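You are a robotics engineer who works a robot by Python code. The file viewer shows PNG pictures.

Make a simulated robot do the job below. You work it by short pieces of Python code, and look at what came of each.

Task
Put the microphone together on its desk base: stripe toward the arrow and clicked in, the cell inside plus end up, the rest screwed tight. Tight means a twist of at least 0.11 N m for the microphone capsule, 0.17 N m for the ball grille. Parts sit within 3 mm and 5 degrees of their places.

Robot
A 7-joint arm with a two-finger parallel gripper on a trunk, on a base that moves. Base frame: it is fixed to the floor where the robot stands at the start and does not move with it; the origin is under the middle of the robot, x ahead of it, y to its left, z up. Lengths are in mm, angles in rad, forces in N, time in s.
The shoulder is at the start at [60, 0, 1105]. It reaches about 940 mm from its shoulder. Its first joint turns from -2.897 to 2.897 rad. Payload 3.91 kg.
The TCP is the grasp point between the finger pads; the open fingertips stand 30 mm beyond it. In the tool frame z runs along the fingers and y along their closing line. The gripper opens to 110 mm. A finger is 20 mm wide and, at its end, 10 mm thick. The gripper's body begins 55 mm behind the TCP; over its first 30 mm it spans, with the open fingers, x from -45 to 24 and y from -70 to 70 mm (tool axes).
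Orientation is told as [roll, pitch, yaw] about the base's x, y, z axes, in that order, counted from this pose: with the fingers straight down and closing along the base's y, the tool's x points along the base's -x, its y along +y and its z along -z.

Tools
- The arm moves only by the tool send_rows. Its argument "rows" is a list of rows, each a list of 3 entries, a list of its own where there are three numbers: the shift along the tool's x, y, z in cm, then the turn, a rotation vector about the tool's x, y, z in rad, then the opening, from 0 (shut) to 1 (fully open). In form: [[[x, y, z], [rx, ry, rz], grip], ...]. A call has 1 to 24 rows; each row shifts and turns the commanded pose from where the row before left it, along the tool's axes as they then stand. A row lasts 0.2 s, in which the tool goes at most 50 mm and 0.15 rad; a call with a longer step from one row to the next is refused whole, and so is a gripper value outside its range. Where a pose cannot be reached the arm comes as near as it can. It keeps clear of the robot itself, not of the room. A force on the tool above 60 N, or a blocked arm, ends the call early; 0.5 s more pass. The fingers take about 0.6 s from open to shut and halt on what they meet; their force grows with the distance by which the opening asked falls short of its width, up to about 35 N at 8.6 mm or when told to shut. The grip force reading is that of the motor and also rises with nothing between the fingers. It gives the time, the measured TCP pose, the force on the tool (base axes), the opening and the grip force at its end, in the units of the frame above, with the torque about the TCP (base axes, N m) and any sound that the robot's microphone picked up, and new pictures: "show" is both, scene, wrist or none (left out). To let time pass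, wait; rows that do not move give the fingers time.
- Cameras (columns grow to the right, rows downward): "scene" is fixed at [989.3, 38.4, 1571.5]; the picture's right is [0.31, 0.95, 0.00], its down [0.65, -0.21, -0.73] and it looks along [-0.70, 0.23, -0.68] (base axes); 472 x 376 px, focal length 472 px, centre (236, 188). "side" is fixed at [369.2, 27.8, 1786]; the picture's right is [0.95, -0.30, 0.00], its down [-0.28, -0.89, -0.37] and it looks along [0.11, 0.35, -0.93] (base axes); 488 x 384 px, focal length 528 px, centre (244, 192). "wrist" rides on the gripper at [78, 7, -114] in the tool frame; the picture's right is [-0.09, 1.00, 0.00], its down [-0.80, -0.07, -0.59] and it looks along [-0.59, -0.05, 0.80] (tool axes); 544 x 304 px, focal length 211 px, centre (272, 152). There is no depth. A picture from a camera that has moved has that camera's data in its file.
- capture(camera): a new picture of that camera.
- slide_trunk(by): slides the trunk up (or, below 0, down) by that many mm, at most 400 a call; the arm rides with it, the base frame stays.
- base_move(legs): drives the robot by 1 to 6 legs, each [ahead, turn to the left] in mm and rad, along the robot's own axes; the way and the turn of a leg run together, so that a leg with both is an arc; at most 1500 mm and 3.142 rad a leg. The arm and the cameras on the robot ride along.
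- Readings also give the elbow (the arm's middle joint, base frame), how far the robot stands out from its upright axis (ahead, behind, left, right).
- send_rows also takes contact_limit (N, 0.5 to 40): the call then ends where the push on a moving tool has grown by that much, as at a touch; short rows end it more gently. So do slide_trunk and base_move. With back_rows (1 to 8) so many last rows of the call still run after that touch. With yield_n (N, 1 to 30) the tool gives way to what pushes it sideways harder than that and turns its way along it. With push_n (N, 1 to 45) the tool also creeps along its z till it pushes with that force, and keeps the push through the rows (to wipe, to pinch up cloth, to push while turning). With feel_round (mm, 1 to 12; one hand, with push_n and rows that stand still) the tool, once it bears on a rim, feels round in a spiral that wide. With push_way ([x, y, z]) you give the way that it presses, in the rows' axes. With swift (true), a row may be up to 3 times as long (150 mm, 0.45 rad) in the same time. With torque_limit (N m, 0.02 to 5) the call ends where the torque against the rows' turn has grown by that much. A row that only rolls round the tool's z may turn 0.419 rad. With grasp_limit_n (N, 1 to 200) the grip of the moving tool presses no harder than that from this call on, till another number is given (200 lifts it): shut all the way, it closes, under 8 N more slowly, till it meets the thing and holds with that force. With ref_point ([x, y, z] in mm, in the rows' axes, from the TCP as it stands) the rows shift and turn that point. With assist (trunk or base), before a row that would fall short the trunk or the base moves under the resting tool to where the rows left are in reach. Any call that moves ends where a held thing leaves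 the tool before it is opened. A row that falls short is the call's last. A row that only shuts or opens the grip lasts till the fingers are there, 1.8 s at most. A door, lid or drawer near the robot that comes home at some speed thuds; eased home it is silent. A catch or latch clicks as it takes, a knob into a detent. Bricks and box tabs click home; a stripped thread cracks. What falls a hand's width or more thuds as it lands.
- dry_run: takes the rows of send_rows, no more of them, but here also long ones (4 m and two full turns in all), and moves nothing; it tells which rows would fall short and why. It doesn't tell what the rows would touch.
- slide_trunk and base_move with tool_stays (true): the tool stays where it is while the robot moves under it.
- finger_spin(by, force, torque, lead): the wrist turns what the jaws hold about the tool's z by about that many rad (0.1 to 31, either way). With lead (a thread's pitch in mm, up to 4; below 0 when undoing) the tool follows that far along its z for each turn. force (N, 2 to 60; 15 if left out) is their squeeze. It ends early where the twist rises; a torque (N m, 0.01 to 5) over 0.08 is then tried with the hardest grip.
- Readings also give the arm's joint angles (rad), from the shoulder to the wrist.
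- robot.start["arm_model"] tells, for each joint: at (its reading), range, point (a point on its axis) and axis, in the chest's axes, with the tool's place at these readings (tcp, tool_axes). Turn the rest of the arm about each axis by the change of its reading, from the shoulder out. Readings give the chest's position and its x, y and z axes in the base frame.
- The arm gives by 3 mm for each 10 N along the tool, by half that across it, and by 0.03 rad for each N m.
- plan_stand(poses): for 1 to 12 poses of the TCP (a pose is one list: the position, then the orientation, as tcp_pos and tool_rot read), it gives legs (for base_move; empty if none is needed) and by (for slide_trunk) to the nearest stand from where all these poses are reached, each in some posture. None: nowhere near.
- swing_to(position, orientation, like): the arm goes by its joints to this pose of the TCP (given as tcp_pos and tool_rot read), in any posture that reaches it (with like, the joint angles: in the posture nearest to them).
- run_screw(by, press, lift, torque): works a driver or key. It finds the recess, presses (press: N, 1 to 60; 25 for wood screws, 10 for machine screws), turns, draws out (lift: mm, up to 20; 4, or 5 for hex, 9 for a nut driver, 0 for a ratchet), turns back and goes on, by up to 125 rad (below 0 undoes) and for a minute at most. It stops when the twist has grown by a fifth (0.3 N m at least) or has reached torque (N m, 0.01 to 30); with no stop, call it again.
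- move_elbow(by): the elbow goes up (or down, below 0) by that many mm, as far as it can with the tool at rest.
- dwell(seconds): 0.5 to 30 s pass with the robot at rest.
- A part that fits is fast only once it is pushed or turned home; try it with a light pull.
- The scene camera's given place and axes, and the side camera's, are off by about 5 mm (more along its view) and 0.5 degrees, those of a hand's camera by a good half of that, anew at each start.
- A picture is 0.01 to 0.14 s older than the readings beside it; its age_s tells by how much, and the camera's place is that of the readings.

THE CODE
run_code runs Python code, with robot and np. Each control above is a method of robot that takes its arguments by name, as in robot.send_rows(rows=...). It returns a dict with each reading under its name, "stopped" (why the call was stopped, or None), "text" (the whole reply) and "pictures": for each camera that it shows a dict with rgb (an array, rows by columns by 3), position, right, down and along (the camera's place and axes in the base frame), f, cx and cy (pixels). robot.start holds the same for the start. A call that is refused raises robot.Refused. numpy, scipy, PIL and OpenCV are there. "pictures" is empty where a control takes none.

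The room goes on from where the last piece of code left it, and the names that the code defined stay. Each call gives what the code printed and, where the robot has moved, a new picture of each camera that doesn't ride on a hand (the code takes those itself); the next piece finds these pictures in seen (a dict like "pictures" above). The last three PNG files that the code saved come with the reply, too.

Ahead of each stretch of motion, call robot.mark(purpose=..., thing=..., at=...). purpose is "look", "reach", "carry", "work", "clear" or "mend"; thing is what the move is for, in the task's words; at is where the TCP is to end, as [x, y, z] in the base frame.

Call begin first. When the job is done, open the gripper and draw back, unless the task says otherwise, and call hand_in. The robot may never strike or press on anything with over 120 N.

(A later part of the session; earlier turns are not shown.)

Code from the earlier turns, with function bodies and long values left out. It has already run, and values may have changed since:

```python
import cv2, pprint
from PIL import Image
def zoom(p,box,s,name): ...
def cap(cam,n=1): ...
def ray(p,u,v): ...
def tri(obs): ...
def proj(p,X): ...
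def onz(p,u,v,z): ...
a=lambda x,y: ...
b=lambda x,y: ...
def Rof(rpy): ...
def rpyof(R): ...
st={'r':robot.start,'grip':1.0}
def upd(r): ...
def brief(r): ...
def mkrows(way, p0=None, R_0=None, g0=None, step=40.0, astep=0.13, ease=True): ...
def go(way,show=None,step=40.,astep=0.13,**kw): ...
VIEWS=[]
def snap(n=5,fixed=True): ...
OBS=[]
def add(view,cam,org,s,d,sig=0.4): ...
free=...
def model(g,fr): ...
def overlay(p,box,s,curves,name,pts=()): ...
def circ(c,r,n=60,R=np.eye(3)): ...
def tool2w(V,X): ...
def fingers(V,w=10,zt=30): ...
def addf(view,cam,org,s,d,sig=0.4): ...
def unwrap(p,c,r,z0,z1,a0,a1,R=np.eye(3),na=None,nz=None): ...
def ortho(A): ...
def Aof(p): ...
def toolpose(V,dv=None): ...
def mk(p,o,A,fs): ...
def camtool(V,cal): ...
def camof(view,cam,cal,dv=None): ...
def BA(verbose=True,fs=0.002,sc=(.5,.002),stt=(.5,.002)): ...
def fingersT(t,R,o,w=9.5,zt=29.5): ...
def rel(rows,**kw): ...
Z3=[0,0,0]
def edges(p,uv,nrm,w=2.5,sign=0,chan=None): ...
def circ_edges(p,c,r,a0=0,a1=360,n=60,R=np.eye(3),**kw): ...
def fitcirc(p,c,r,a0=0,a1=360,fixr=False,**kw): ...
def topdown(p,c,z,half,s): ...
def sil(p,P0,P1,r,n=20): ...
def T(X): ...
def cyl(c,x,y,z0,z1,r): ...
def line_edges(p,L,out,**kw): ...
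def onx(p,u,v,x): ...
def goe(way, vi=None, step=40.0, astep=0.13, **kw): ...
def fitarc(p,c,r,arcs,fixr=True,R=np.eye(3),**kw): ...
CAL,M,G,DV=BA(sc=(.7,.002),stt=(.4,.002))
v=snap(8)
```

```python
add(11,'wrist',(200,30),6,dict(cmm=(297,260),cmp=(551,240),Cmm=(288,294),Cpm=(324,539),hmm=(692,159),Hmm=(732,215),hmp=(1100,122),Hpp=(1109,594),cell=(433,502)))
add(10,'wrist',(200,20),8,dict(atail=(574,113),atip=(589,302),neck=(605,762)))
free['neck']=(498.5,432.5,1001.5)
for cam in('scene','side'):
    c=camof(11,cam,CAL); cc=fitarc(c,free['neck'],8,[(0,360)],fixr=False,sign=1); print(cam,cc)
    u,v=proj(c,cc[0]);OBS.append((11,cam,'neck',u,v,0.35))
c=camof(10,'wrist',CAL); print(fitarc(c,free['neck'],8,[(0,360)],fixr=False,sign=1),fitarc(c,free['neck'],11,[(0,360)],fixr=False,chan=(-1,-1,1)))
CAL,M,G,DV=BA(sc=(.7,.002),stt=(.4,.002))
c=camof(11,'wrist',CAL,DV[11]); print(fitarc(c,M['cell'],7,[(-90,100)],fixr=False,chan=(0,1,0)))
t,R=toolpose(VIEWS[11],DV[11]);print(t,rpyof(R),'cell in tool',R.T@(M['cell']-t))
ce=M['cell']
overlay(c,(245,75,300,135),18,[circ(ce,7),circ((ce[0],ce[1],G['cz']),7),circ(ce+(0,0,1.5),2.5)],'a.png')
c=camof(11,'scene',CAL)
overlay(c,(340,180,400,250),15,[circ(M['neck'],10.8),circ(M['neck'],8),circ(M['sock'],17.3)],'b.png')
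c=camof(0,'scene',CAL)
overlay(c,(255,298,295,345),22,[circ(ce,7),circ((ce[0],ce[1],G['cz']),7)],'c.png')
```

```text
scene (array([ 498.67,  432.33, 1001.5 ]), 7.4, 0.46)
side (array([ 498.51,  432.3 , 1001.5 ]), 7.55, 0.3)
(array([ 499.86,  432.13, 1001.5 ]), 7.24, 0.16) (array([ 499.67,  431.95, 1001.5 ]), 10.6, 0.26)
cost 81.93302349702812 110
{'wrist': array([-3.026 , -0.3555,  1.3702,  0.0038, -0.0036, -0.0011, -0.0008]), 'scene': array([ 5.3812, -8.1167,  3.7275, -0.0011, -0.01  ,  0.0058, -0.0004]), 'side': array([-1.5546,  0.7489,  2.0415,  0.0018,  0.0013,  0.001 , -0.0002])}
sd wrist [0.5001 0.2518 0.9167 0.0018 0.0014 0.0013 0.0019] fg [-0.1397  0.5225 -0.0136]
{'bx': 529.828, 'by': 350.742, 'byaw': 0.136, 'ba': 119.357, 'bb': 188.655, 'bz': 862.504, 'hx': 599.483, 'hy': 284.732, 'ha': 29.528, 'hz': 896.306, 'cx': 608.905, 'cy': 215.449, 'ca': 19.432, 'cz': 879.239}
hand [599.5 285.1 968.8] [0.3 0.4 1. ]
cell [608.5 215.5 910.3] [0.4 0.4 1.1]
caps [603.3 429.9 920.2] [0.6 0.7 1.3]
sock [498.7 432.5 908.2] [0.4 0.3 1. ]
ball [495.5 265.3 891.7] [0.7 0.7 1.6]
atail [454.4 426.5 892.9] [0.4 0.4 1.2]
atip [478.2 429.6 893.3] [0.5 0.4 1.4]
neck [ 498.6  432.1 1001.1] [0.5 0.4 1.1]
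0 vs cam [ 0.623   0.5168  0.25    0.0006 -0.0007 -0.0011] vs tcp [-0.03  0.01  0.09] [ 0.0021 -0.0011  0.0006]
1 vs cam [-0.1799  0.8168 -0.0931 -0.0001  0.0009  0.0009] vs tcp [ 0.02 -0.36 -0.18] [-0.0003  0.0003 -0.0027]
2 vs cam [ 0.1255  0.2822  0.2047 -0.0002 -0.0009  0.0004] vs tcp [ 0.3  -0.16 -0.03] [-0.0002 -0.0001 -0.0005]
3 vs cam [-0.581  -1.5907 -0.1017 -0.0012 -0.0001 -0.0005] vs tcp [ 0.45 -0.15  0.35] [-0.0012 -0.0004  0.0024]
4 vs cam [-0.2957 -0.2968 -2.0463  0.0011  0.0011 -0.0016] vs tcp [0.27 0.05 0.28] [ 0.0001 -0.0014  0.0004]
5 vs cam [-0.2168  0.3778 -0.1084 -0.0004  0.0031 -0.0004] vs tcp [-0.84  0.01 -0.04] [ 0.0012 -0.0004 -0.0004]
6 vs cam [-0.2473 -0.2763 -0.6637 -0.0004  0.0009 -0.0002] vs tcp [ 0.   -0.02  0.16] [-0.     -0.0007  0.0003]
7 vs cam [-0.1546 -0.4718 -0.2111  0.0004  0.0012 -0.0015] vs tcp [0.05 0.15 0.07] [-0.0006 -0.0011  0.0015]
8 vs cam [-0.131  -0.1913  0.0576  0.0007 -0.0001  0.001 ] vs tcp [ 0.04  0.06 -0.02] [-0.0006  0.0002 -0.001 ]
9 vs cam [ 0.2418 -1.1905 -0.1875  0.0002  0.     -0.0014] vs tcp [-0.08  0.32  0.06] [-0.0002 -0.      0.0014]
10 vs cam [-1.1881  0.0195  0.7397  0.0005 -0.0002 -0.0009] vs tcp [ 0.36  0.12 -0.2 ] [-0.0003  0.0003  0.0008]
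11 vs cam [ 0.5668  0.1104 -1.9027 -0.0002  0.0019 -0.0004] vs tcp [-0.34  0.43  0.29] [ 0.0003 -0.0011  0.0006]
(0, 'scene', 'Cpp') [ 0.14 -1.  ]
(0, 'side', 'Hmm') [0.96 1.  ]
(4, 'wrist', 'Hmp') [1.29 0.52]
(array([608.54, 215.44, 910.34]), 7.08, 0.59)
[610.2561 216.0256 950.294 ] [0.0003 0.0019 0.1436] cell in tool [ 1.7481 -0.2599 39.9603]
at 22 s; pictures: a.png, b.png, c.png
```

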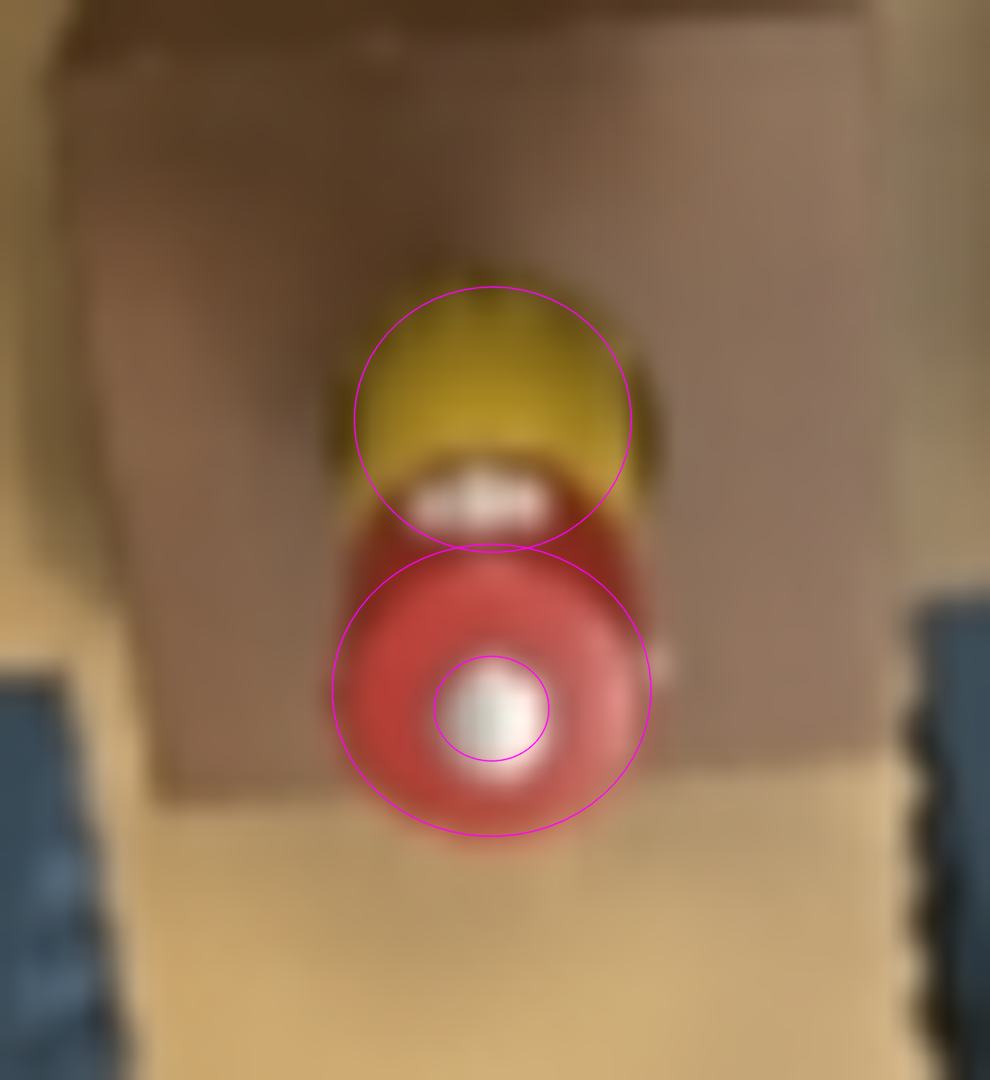

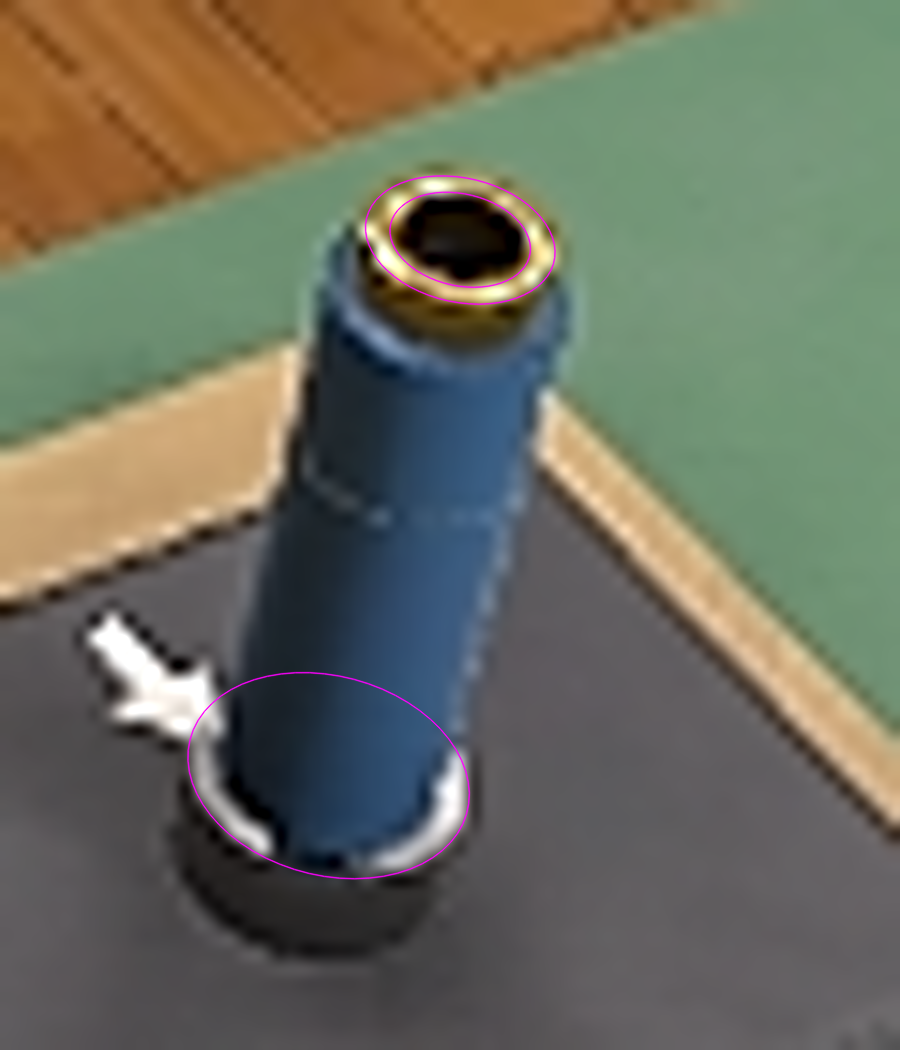

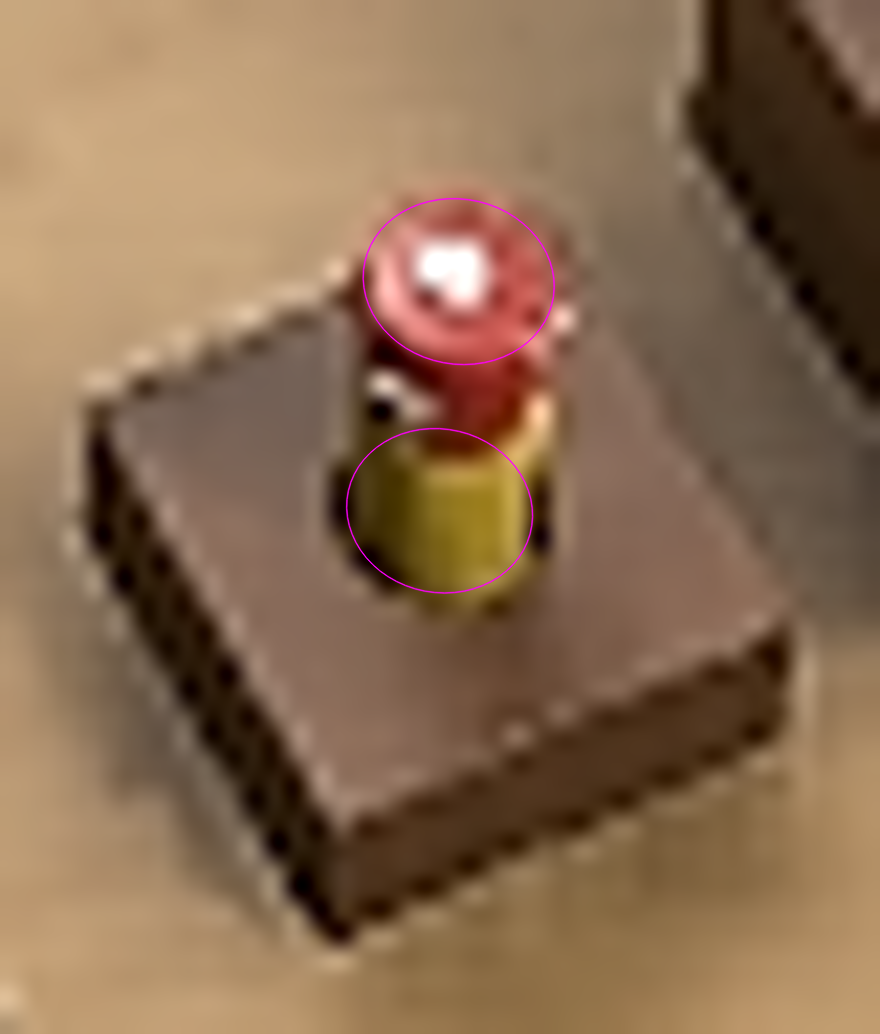

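```python
r=rel([[[0.17,-0.025,1.2],Z3,0.25],[[0,0,1.0],Z3,0.21],[Z3,Z3,0.21],[Z3,Z3,0.0],[Z3,Z3,0.0],[Z3,Z3,0.0]])
v=snap(8)
zoom(v['wrist'],(230,70,320,160),12,'a.png')
```

```text
{'time_s': 24.1, 'tcp_pos': [609.4, 216.1, 928.8], 'tool_rot': [0.0, 0.003, 0.143], 'force': [0.2, -0.3, 0.4], 'moment': [0.01, 0.0, 0.02], 'opening': 12.5, 'grip_force': 35.0, 'stopped': None}
    mean force: [-0.05, 0.17, -0.14]
    joint angles: [-0.264, 0.822, 0.173, 1.48, -0.168, 0.855, 0.349]
    joints allow a turn about the tool's z of: [3.316, -3.84]
view 12
at 24 s; pictures: scene, side, a.png
```

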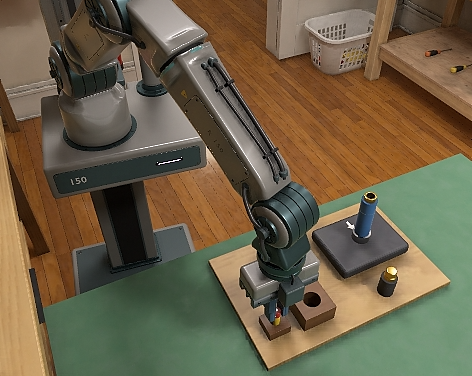

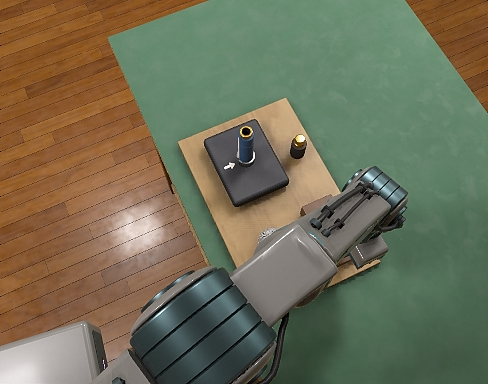

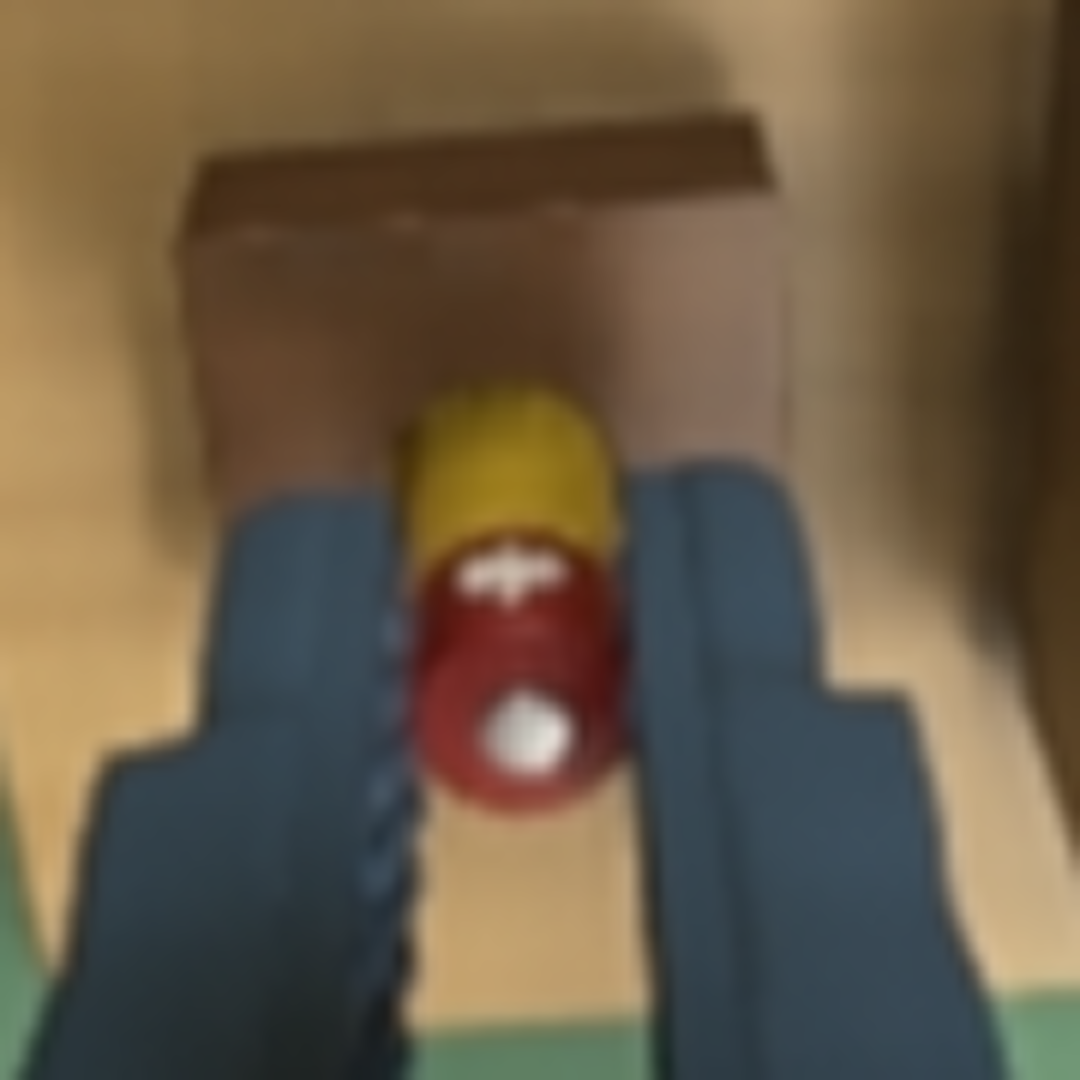

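```python
robot.mark(purpose='carry',thing='cell',at=[498.6,432.1,1036])
p=st['r']['tcp_pos']
r=go([((p[0],p[1],940),(0,0,0.143),0,12),((p[0],p[1],965),(0,0,0.143),0,25),((596,242,1010),(0,0,0.143),0),((522,390,1085),(0,0,0.143),0),((503,426,1085),(0,0,0.143),0,22),((500.3,432.1,1078),(0,0,0.143),0,6)])
v=snap(8)
zoom(v['wrist'],(230,50,320,160),10,'a.png')
zoom(v['scene'],(345,150,405,230),13,'b.png')
zoom(v['side'],(220,100,280,170),14,'c.png')
```

```text
{'time_s': 27.1, 'tcp_pos': [499.9, 432.6, 1075.1], 'tool_rot': [-0.002, 0.003, 0.143], 'force': [-0.7, 0.2, 0.2], 'moment': [0.03, 0.05, 0.01], 'opening': 12.5, 'grip_force': 34.6, 'stopped': None}
    joint angles: [-0.658, 0.719, 0.211, 1.22, -0.147, 1.22, 0.726]
    joints allow a turn about the tool's z of: [2.618, -4.189]
view 13
at 27 s; pictures: scene, side, a.png, b.png, c.png
```

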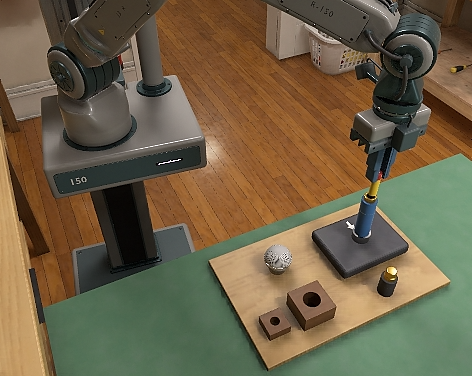

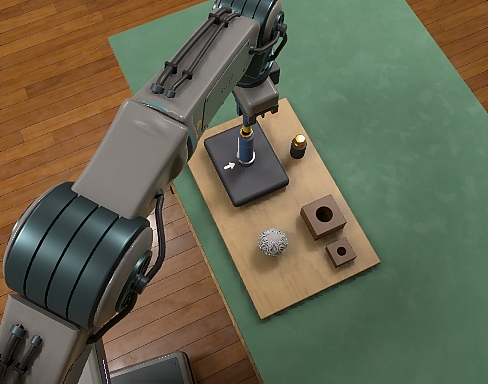

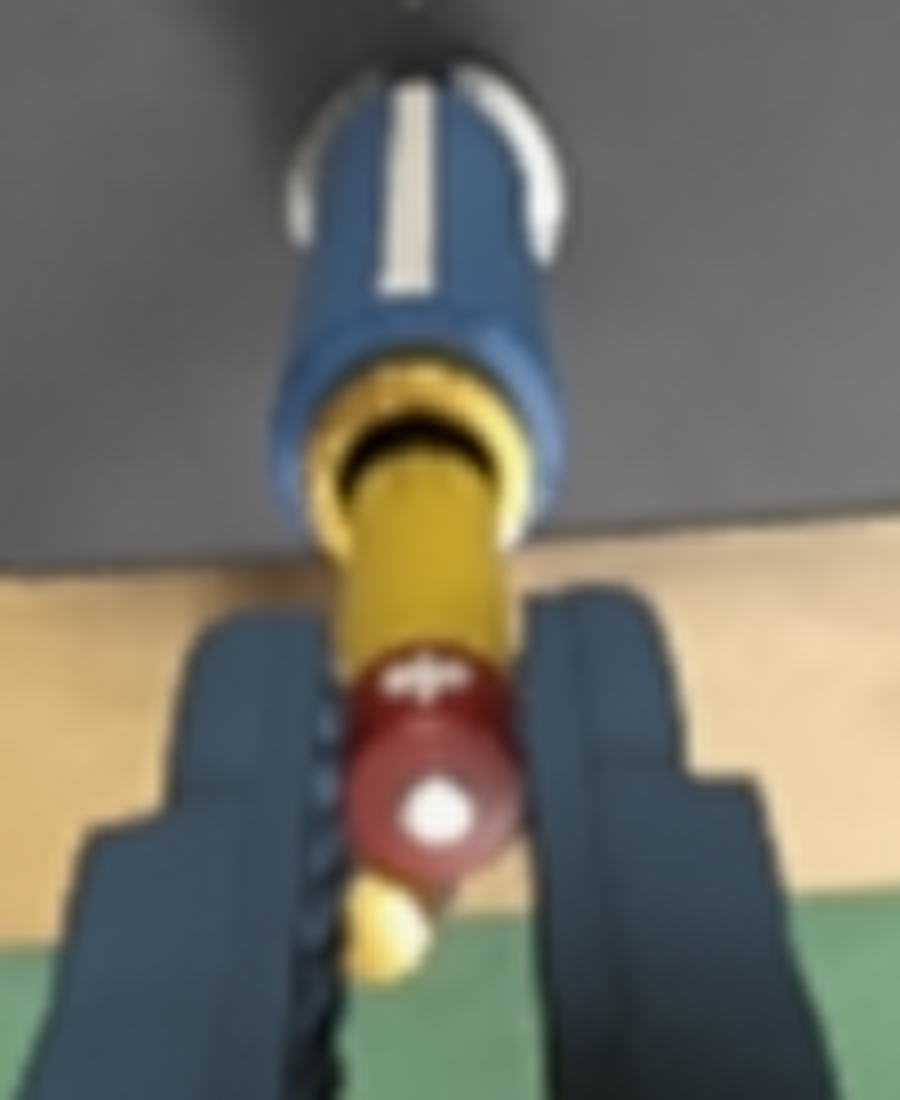

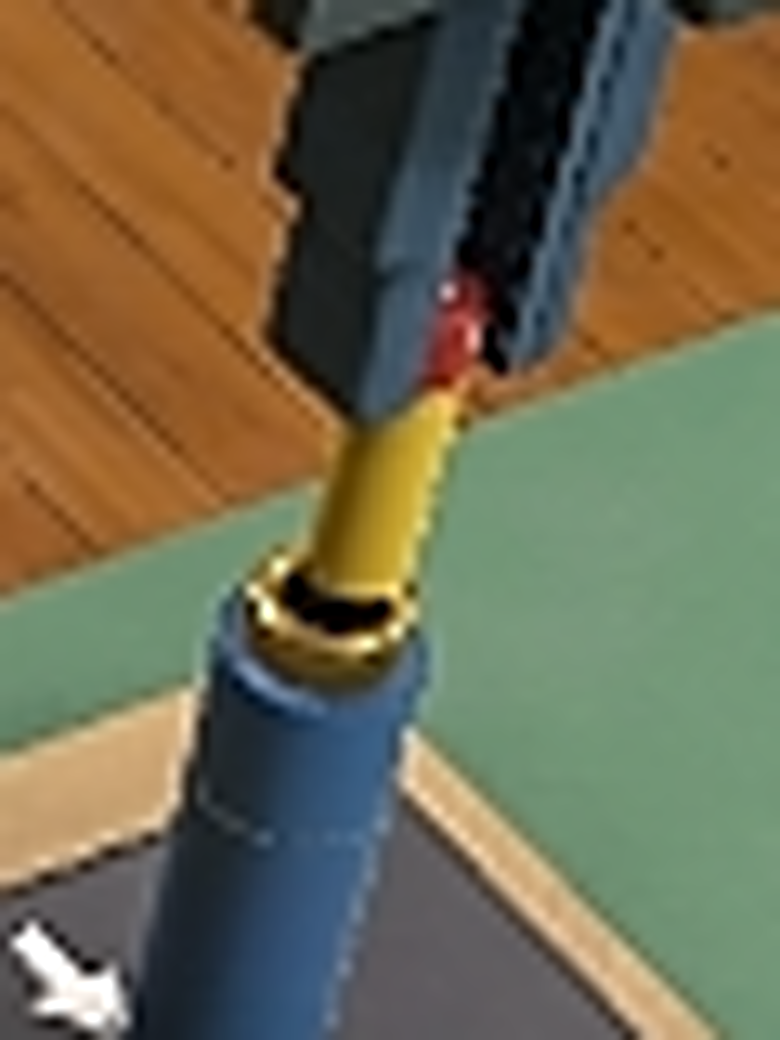

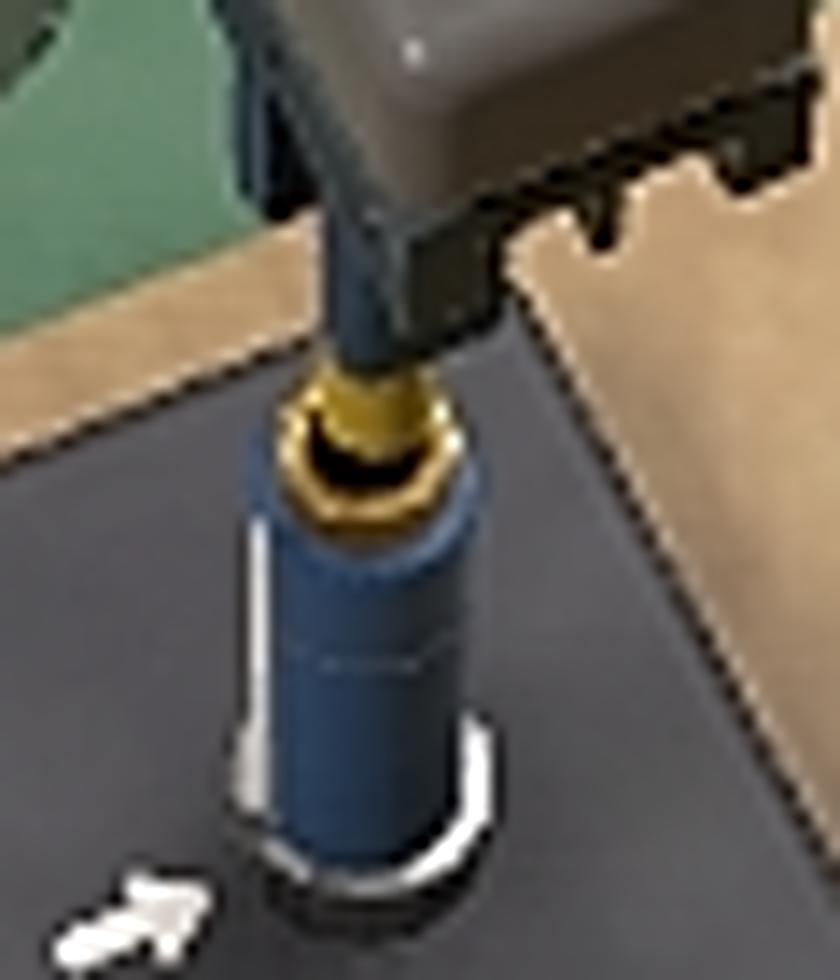

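```python
DV=np.vstack([DV,np.zeros((len(VIEWS)-len(DV),6))])
c=camof(13,'wrist',CAL)
a1=fitarc(c,M['neck'],7.5,[(120,260)],fixr=False,sign=1);a2=fitarc(c,M['neck'],10.6,[(85,290)],fixr=False,chan=(-1,-1,1));print(a1,a2)
a1=fitarc(c,M['neck'],7.3,[(120,260)],sign=1);a2=fitarc(c,M['neck'],10.6,[(85,290)],chan=(-1,-1,1));print(a1,a2)
u,v=proj(c,(a1[0]+a2[0])/2);OBS.append((13,'wrist','neck',u,v,0.3))
cc=fitarc(c,M['sock'],17.3,[(95,165),(225,280)],sign=-1);print(cc);u,v=proj(c,cc[0]);OBS.append((13,'wrist','sock',u,v,0.4))
CAL,M,G,DV=BA(False,sc=(.8,.002),stt=(.4,.002))
t,R=toolpose(VIEWS[13],DV[13]);print(t,rpyof(R),M['neck'],'neck in tool',R.T@(M['neck']-t))
ct=camtool(VIEWS[13],CAL)
print('cell bottom',fitarc(ct,(0.8,0,66.3),7,[(-55,55)],sign=-1),'top',fitarc(ct,(0.8,0,18.5),7,[(130,230)],chan=(0,1,0)))
for cam,box,s,nm in(('wrist',(245,75,300,145),15,'a.png'),('scene',(355,170,395,215),22,'b.png'),('side',(232,118,262,148),30,'c.png')):
    c=camof(13,cam,CAL,DV[13])
    overlay(c,box,s,cyl(c,.8,0.3,18.5,66.3,7)+[circ(M['neck'],10.6),circ(M['neck'],7.5)],nm)
```

```text
(array([ 499.09,  430.91, 1001.15]), 7.66, 0.07) (array([ 497.55,  430.69, 1001.15]), 10.22, 0.14)
(array([ 498.65,  430.84, 1001.15]), 7.3, 0.11) (array([ 498.  ,  430.73, 1001.15]), 10.6, 0.21)
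(array([498.13, 431.11, 908.19]), 17.3, 0.18)
cost 84.99677156188972 112
[ 499.5838  432.798  1075.2127] [-0.0009  0.0028  0.1432] [ 498.6627  431.8849 1001.3338] neck in tool [ 0.836  -0.7082 73.8821]
cell bottom (array([-0.27, -0.54, 66.3 ]), 7.0, 0.11) top (array([-1.51, -0.46, 18.5 ]), 7.0, 0.53)
at 27 s; pictures: a.png, b.png, c.png
```

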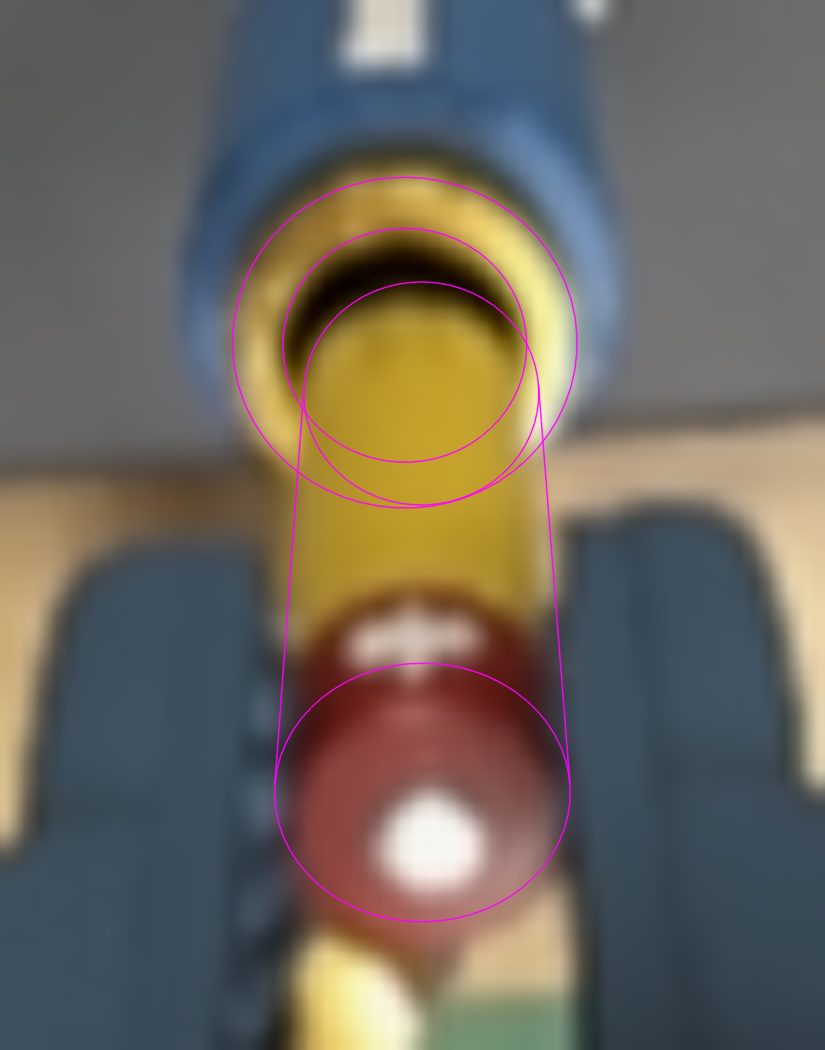

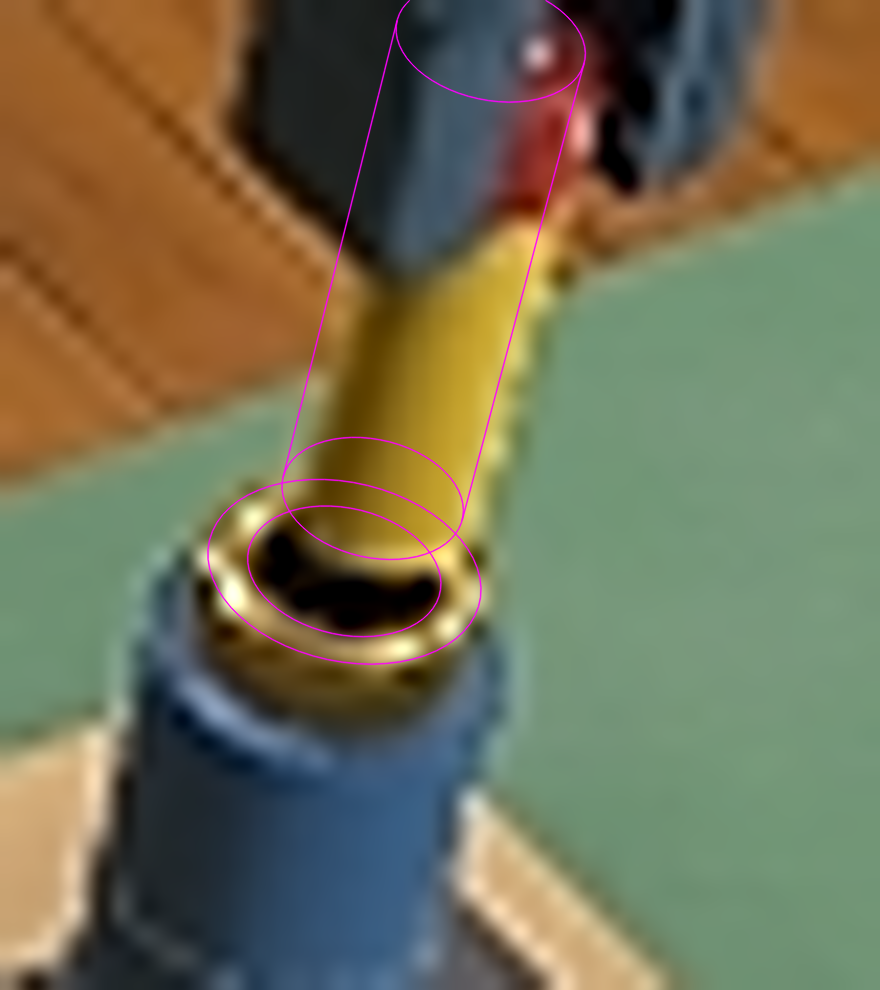

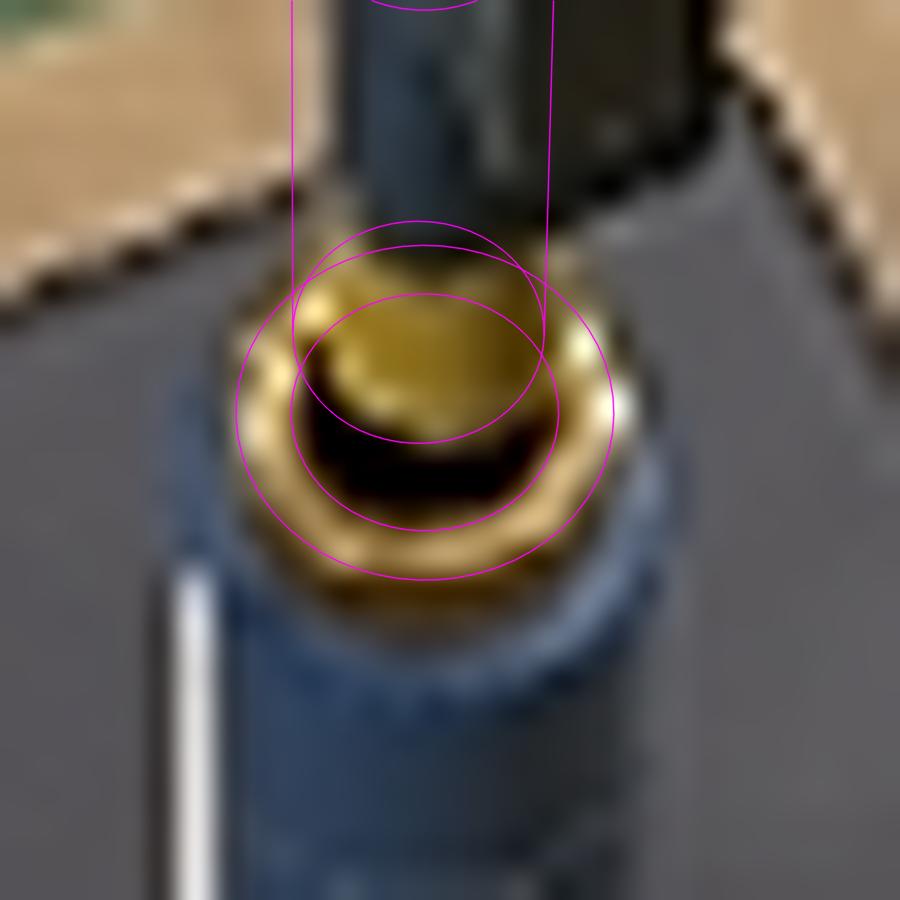

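```python
def rect(p,c,z0,z1,half=20,s=12,order=cv2.INTER_CUBIC):
    d=np.array([c[0],c[1],0])-p['position']*[1,1,0];d/=np.linalg.norm(d);e=np.array([d[1],-d[0],0])
    a=np.arange(-half,half,1/s)+.5/s;z=np.arange(z1,z0,-1/s)
    X=np.array([c[0],c[1],0])+a[None,:,None]*e+z[:,None,None]*np.array([0,0,1.])
    uv=(proj(p,X)-.5).astype(np.float32); return cv2.remap(p['rgb'],uv[...,0],uv[...,1],order),a,z,e
out=[]
for vw,cam in((13,'scene'),(11,'scene'),(13,'side'),(11,'side')):
    c=camof(vw,cam,CAL); im,a,z,e=rect(c,M['neck'],950,1060,s=9)
    if vw==13 and cam=='scene':
        for z0,z1 in((960,985),(1015,1030)):
            pr=im[(z>z0)&(z<z1)].mean(0); print(z0,e); print(np.c_[a,pr][4::9].round(0).astype(int).T)
    im=im.copy()
    for x in(-7,0,7): im[::6,int((x+20)*9)]=(255,0,255)
    out.append(im)
Image.fromarray(np.hstack(out)).save('a.png')
```

```text
960 [0.6293 0.7772 0.    ]
[[-20 -19 -18 -17 -16 -15 -14 -13 -12 -11 -10  -9  -8  -7  -6  -5  -4  -3  -2  -1   0   1   2   3   4   5   6   7   8   9  10  11  12  13  14  15  16  17  18
   19]
 [171 174 176 181 200 191 118  45  31  37  34  36  40  41  41  40  40  42  45  46  47  49  49  49  51  53  54  56  57  58  60  62  71 103 138 150 148 149 151
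  151]
 [159 160 159 164 183 178 110  45  36  45  43  46  51  53  53  53  54  58  63  67  69  73  74  75  80  83  86  89  92  94  96  95  97 118 143 146 139 140 142
  144]
 [117 116 115 121 146 150  94  40  39  52  52  55  61  64  65  67  69  75  82  88  93  98 101 104 110 115 119 123 128 130 132 127 121 129 139 130 115 111 111
  112]]
1015 [0.6293 0.7772 0.    ]
[[-20 -19 -18 -17 -16 -15 -14 -13 -12 -11 -10  -9  -8  -7  -6  -5  -4  -3  -2  -1   0   1   2   3   4   5   6   7   8   9  10  11  12  13  14  15  16  17  18
   19]
 [151 152 153 155 154 154 154 153 152 151 151 149 148 151 158 146 115  93  92 106 127 146 162 175 188 197 203 212 199 149 115 114 116 115 115 115 115 115 116
  116]
 [ 91  92  93  94  94  94  95  97  99 102 107 111 114 120 128 117  87  65  64  78  99 116 130 142 153 163 172 189 189 157 137 145 151 151 150 150 151 150 150
  150]
 [ 37  38  39  41  41  43  45  47  50  53  59  62  65  69  73  58  25   3   1   9  21  29  33  37  41  46  57  83 102  91  90 109 120 121 120 120 120 120 120
  120]]
at 27 s; pictures: a.png
```

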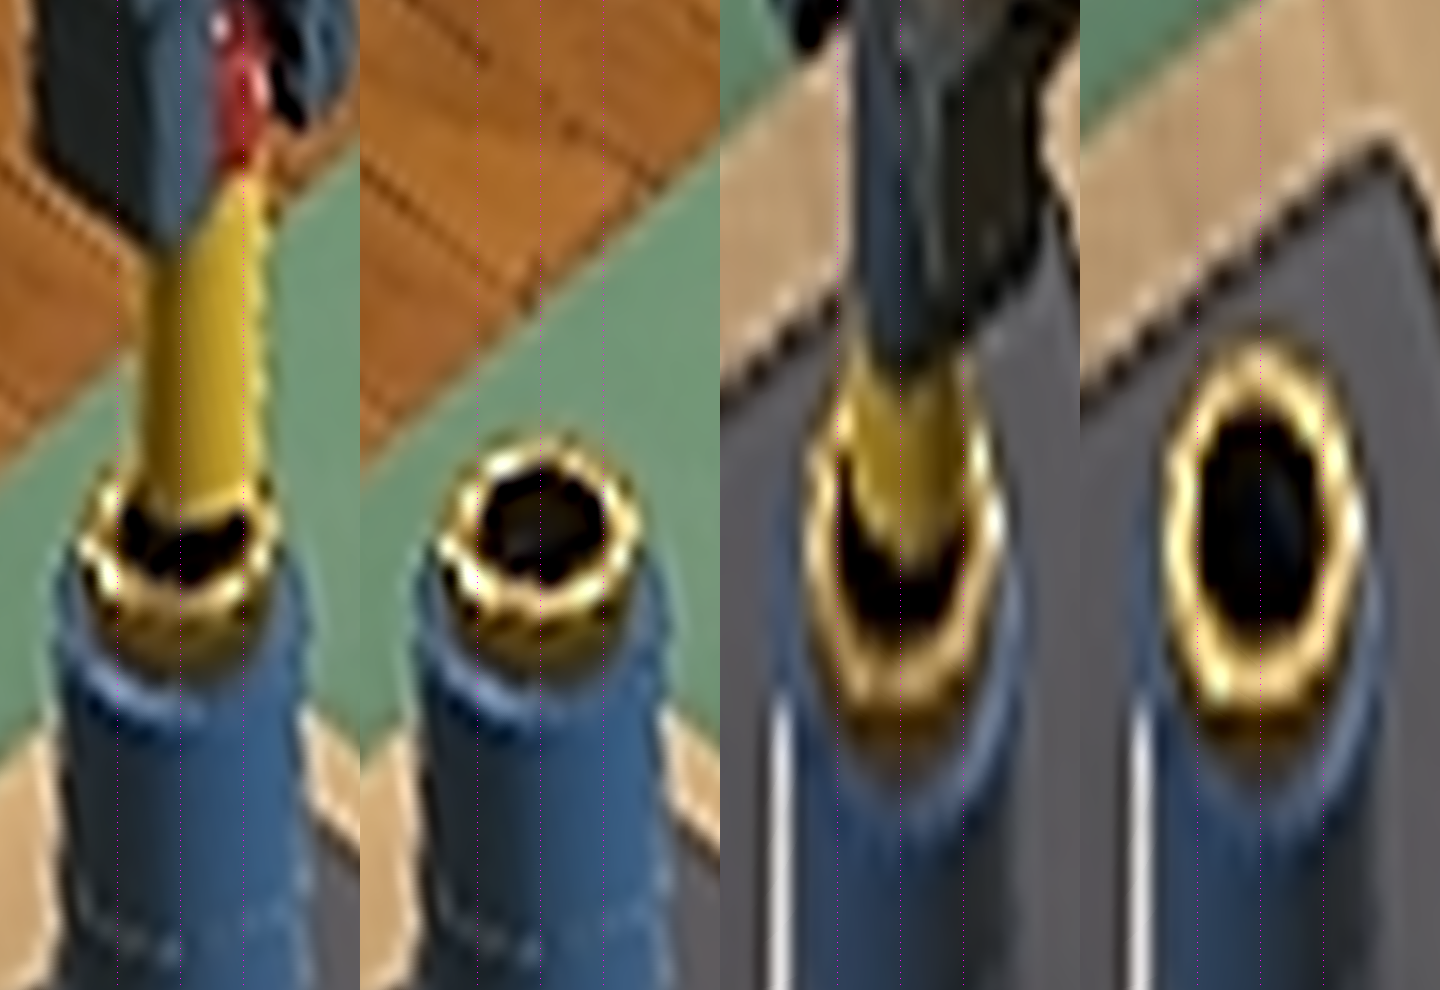

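```python
r=rel([[[0.12,-0.06,0.25],Z3,0],[[0,0,0.25],Z3,0]],contact_limit=3)
v=snap(8)
DV=np.vstack([DV,np.zeros((len(VIEWS)-len(DV),6))])
zoom(v['wrist'],(245,75,300,145),15,'a.png')
out=[]
for vw,cam in((14,'scene'),(14,'side')):
    c=camof(vw,cam,CAL); im,a,z,e=rect(c,M['neck'],970,1050,s=12); im=im.copy()
    for x in(-7,0,7): im[::6,int((x+20)*12)]=(255,0,255)
    out.append(im)
Image.fromarray(np.hstack(out)).save('b.png')
ct=camtool(v,CAL);zz=r['tcp_pos'][2]-M['neck'][2]
print(zz,fitarc(ct,(0,0,zz),10.6,[(-95,95)],chan=(-1,-1,1)))
```

```text
{'time_s': 28.0, 'tcp_pos': [499.8, 432.5, 1071.5], 'tool_rot': [0.0, 0.003, 0.143], 'force': [1.2, 0.9, 0.0], 'moment': [-0.01, 0.02, -0.01], 'opening': 12.5, 'grip_force': 34.6, 'stopped': None}
    joint angles: [-0.656, 0.719, 0.211, 1.229, -0.147, 1.21, 0.726]
    joints allow a turn about the tool's z of: [2.793, -4.189]
view 14
70.16616341222186 (array([ 0.68,  0.16, 70.17]), 10.6, 0.33)
at 28 s; pictures: scene, side, a.png, b.png
```

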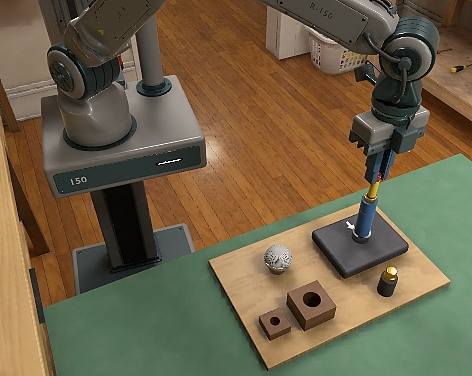

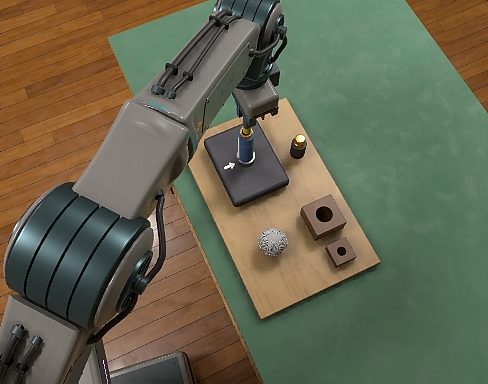

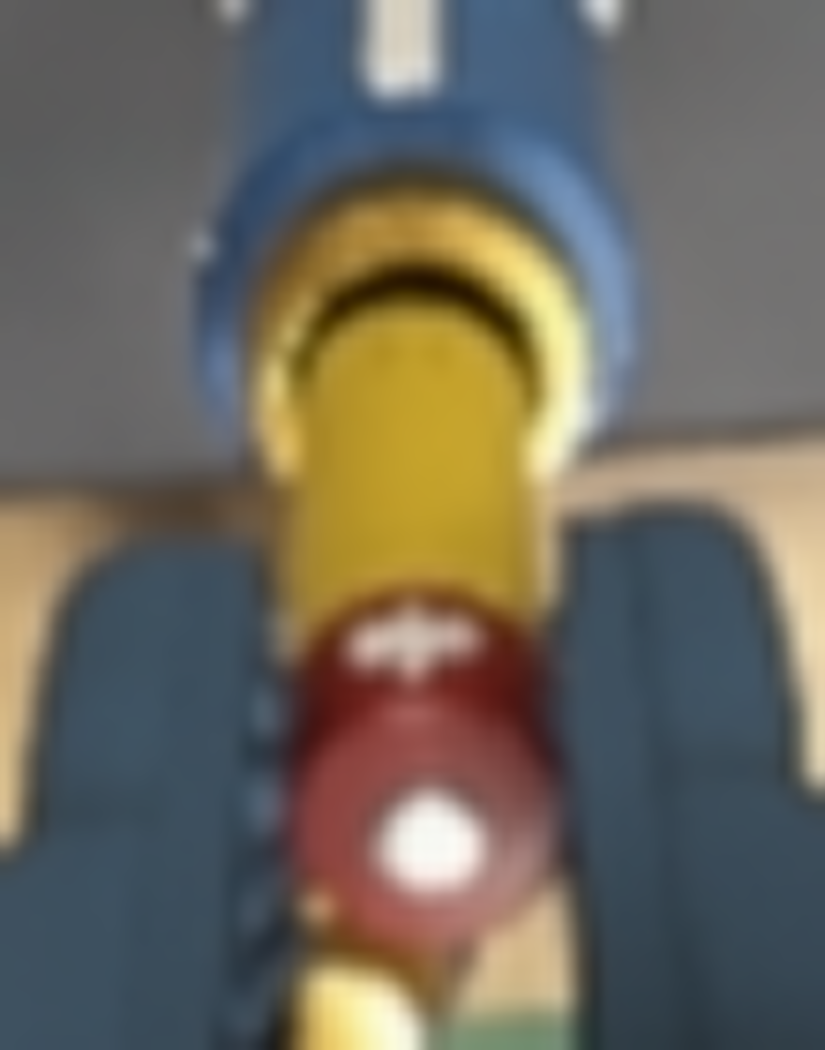

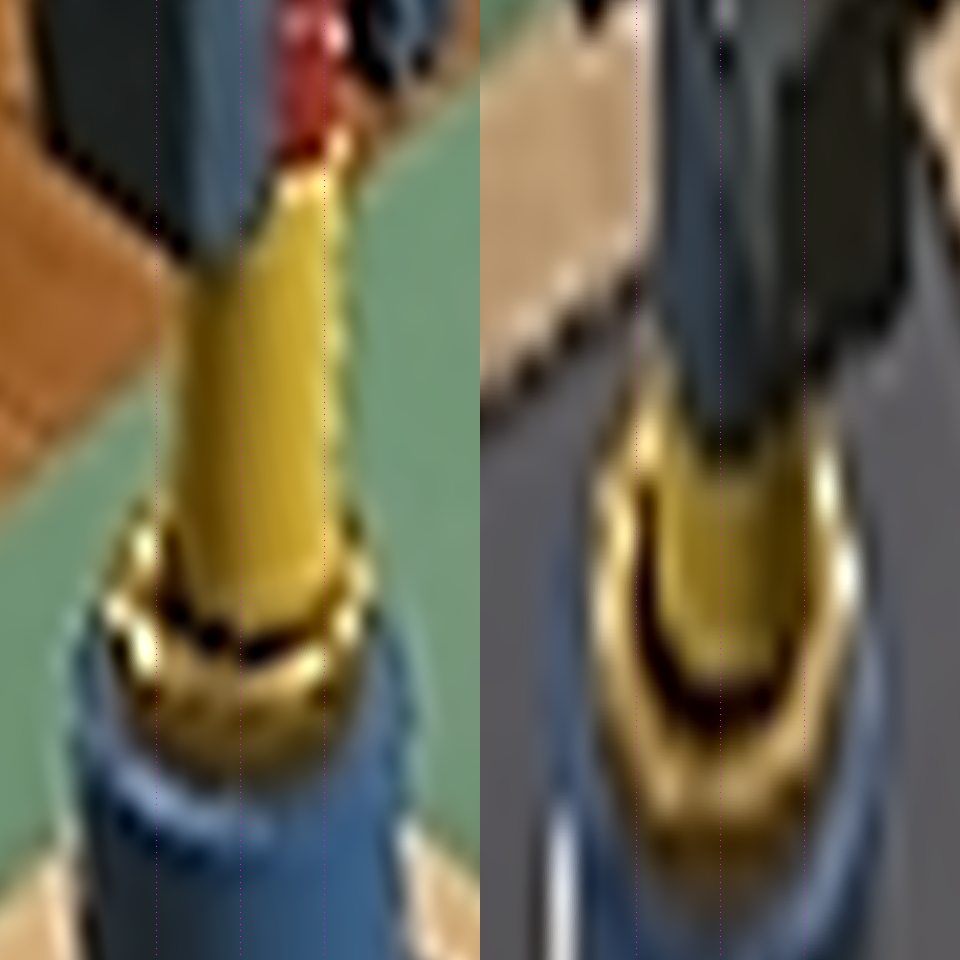

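```python
r=rel([[[0.11,0.015,0.1],Z3,0]]+[[[0,0,0.15],Z3,0]]*4+[[[0,0,0.4],Z3,0]]*8,contact_limit=3)
v=snap(6)
zoom(v['wrist'],(230,60,320,160),10,'a.png')
zoom(v['scene'],(345,160,405,240),12,'b.png')
```

```text
{'time_s': 31.5, 'tcp_pos': [498.7, 433.5, 1035.2], 'tool_rot': [-0.002, 0.003, 0.143], 'force': [-0.2, -0.2, 1.4], 'moment': [-0.01, -0.03, -0.02], 'opening': 12.5, 'grip_force': 35.7, 'stopped': "stopped in row 13: the force on the tool changed by as much as was asked; the commanded pose now lies on the row's line, as far along as the tool got"}
    joint angles: [-0.642, 0.754, 0.234, 1.281, -0.176, 1.129, 0.747]
    joints allow a turn about the tool's z of: [2.793, -4.189]
    stopped in row 13: the force on the tool changed by as much as was asked; the commanded pose now lies on the row's line, as far along as the tool got
view 15
at 31 s; pictures: scene, side, a.png, b.png
```

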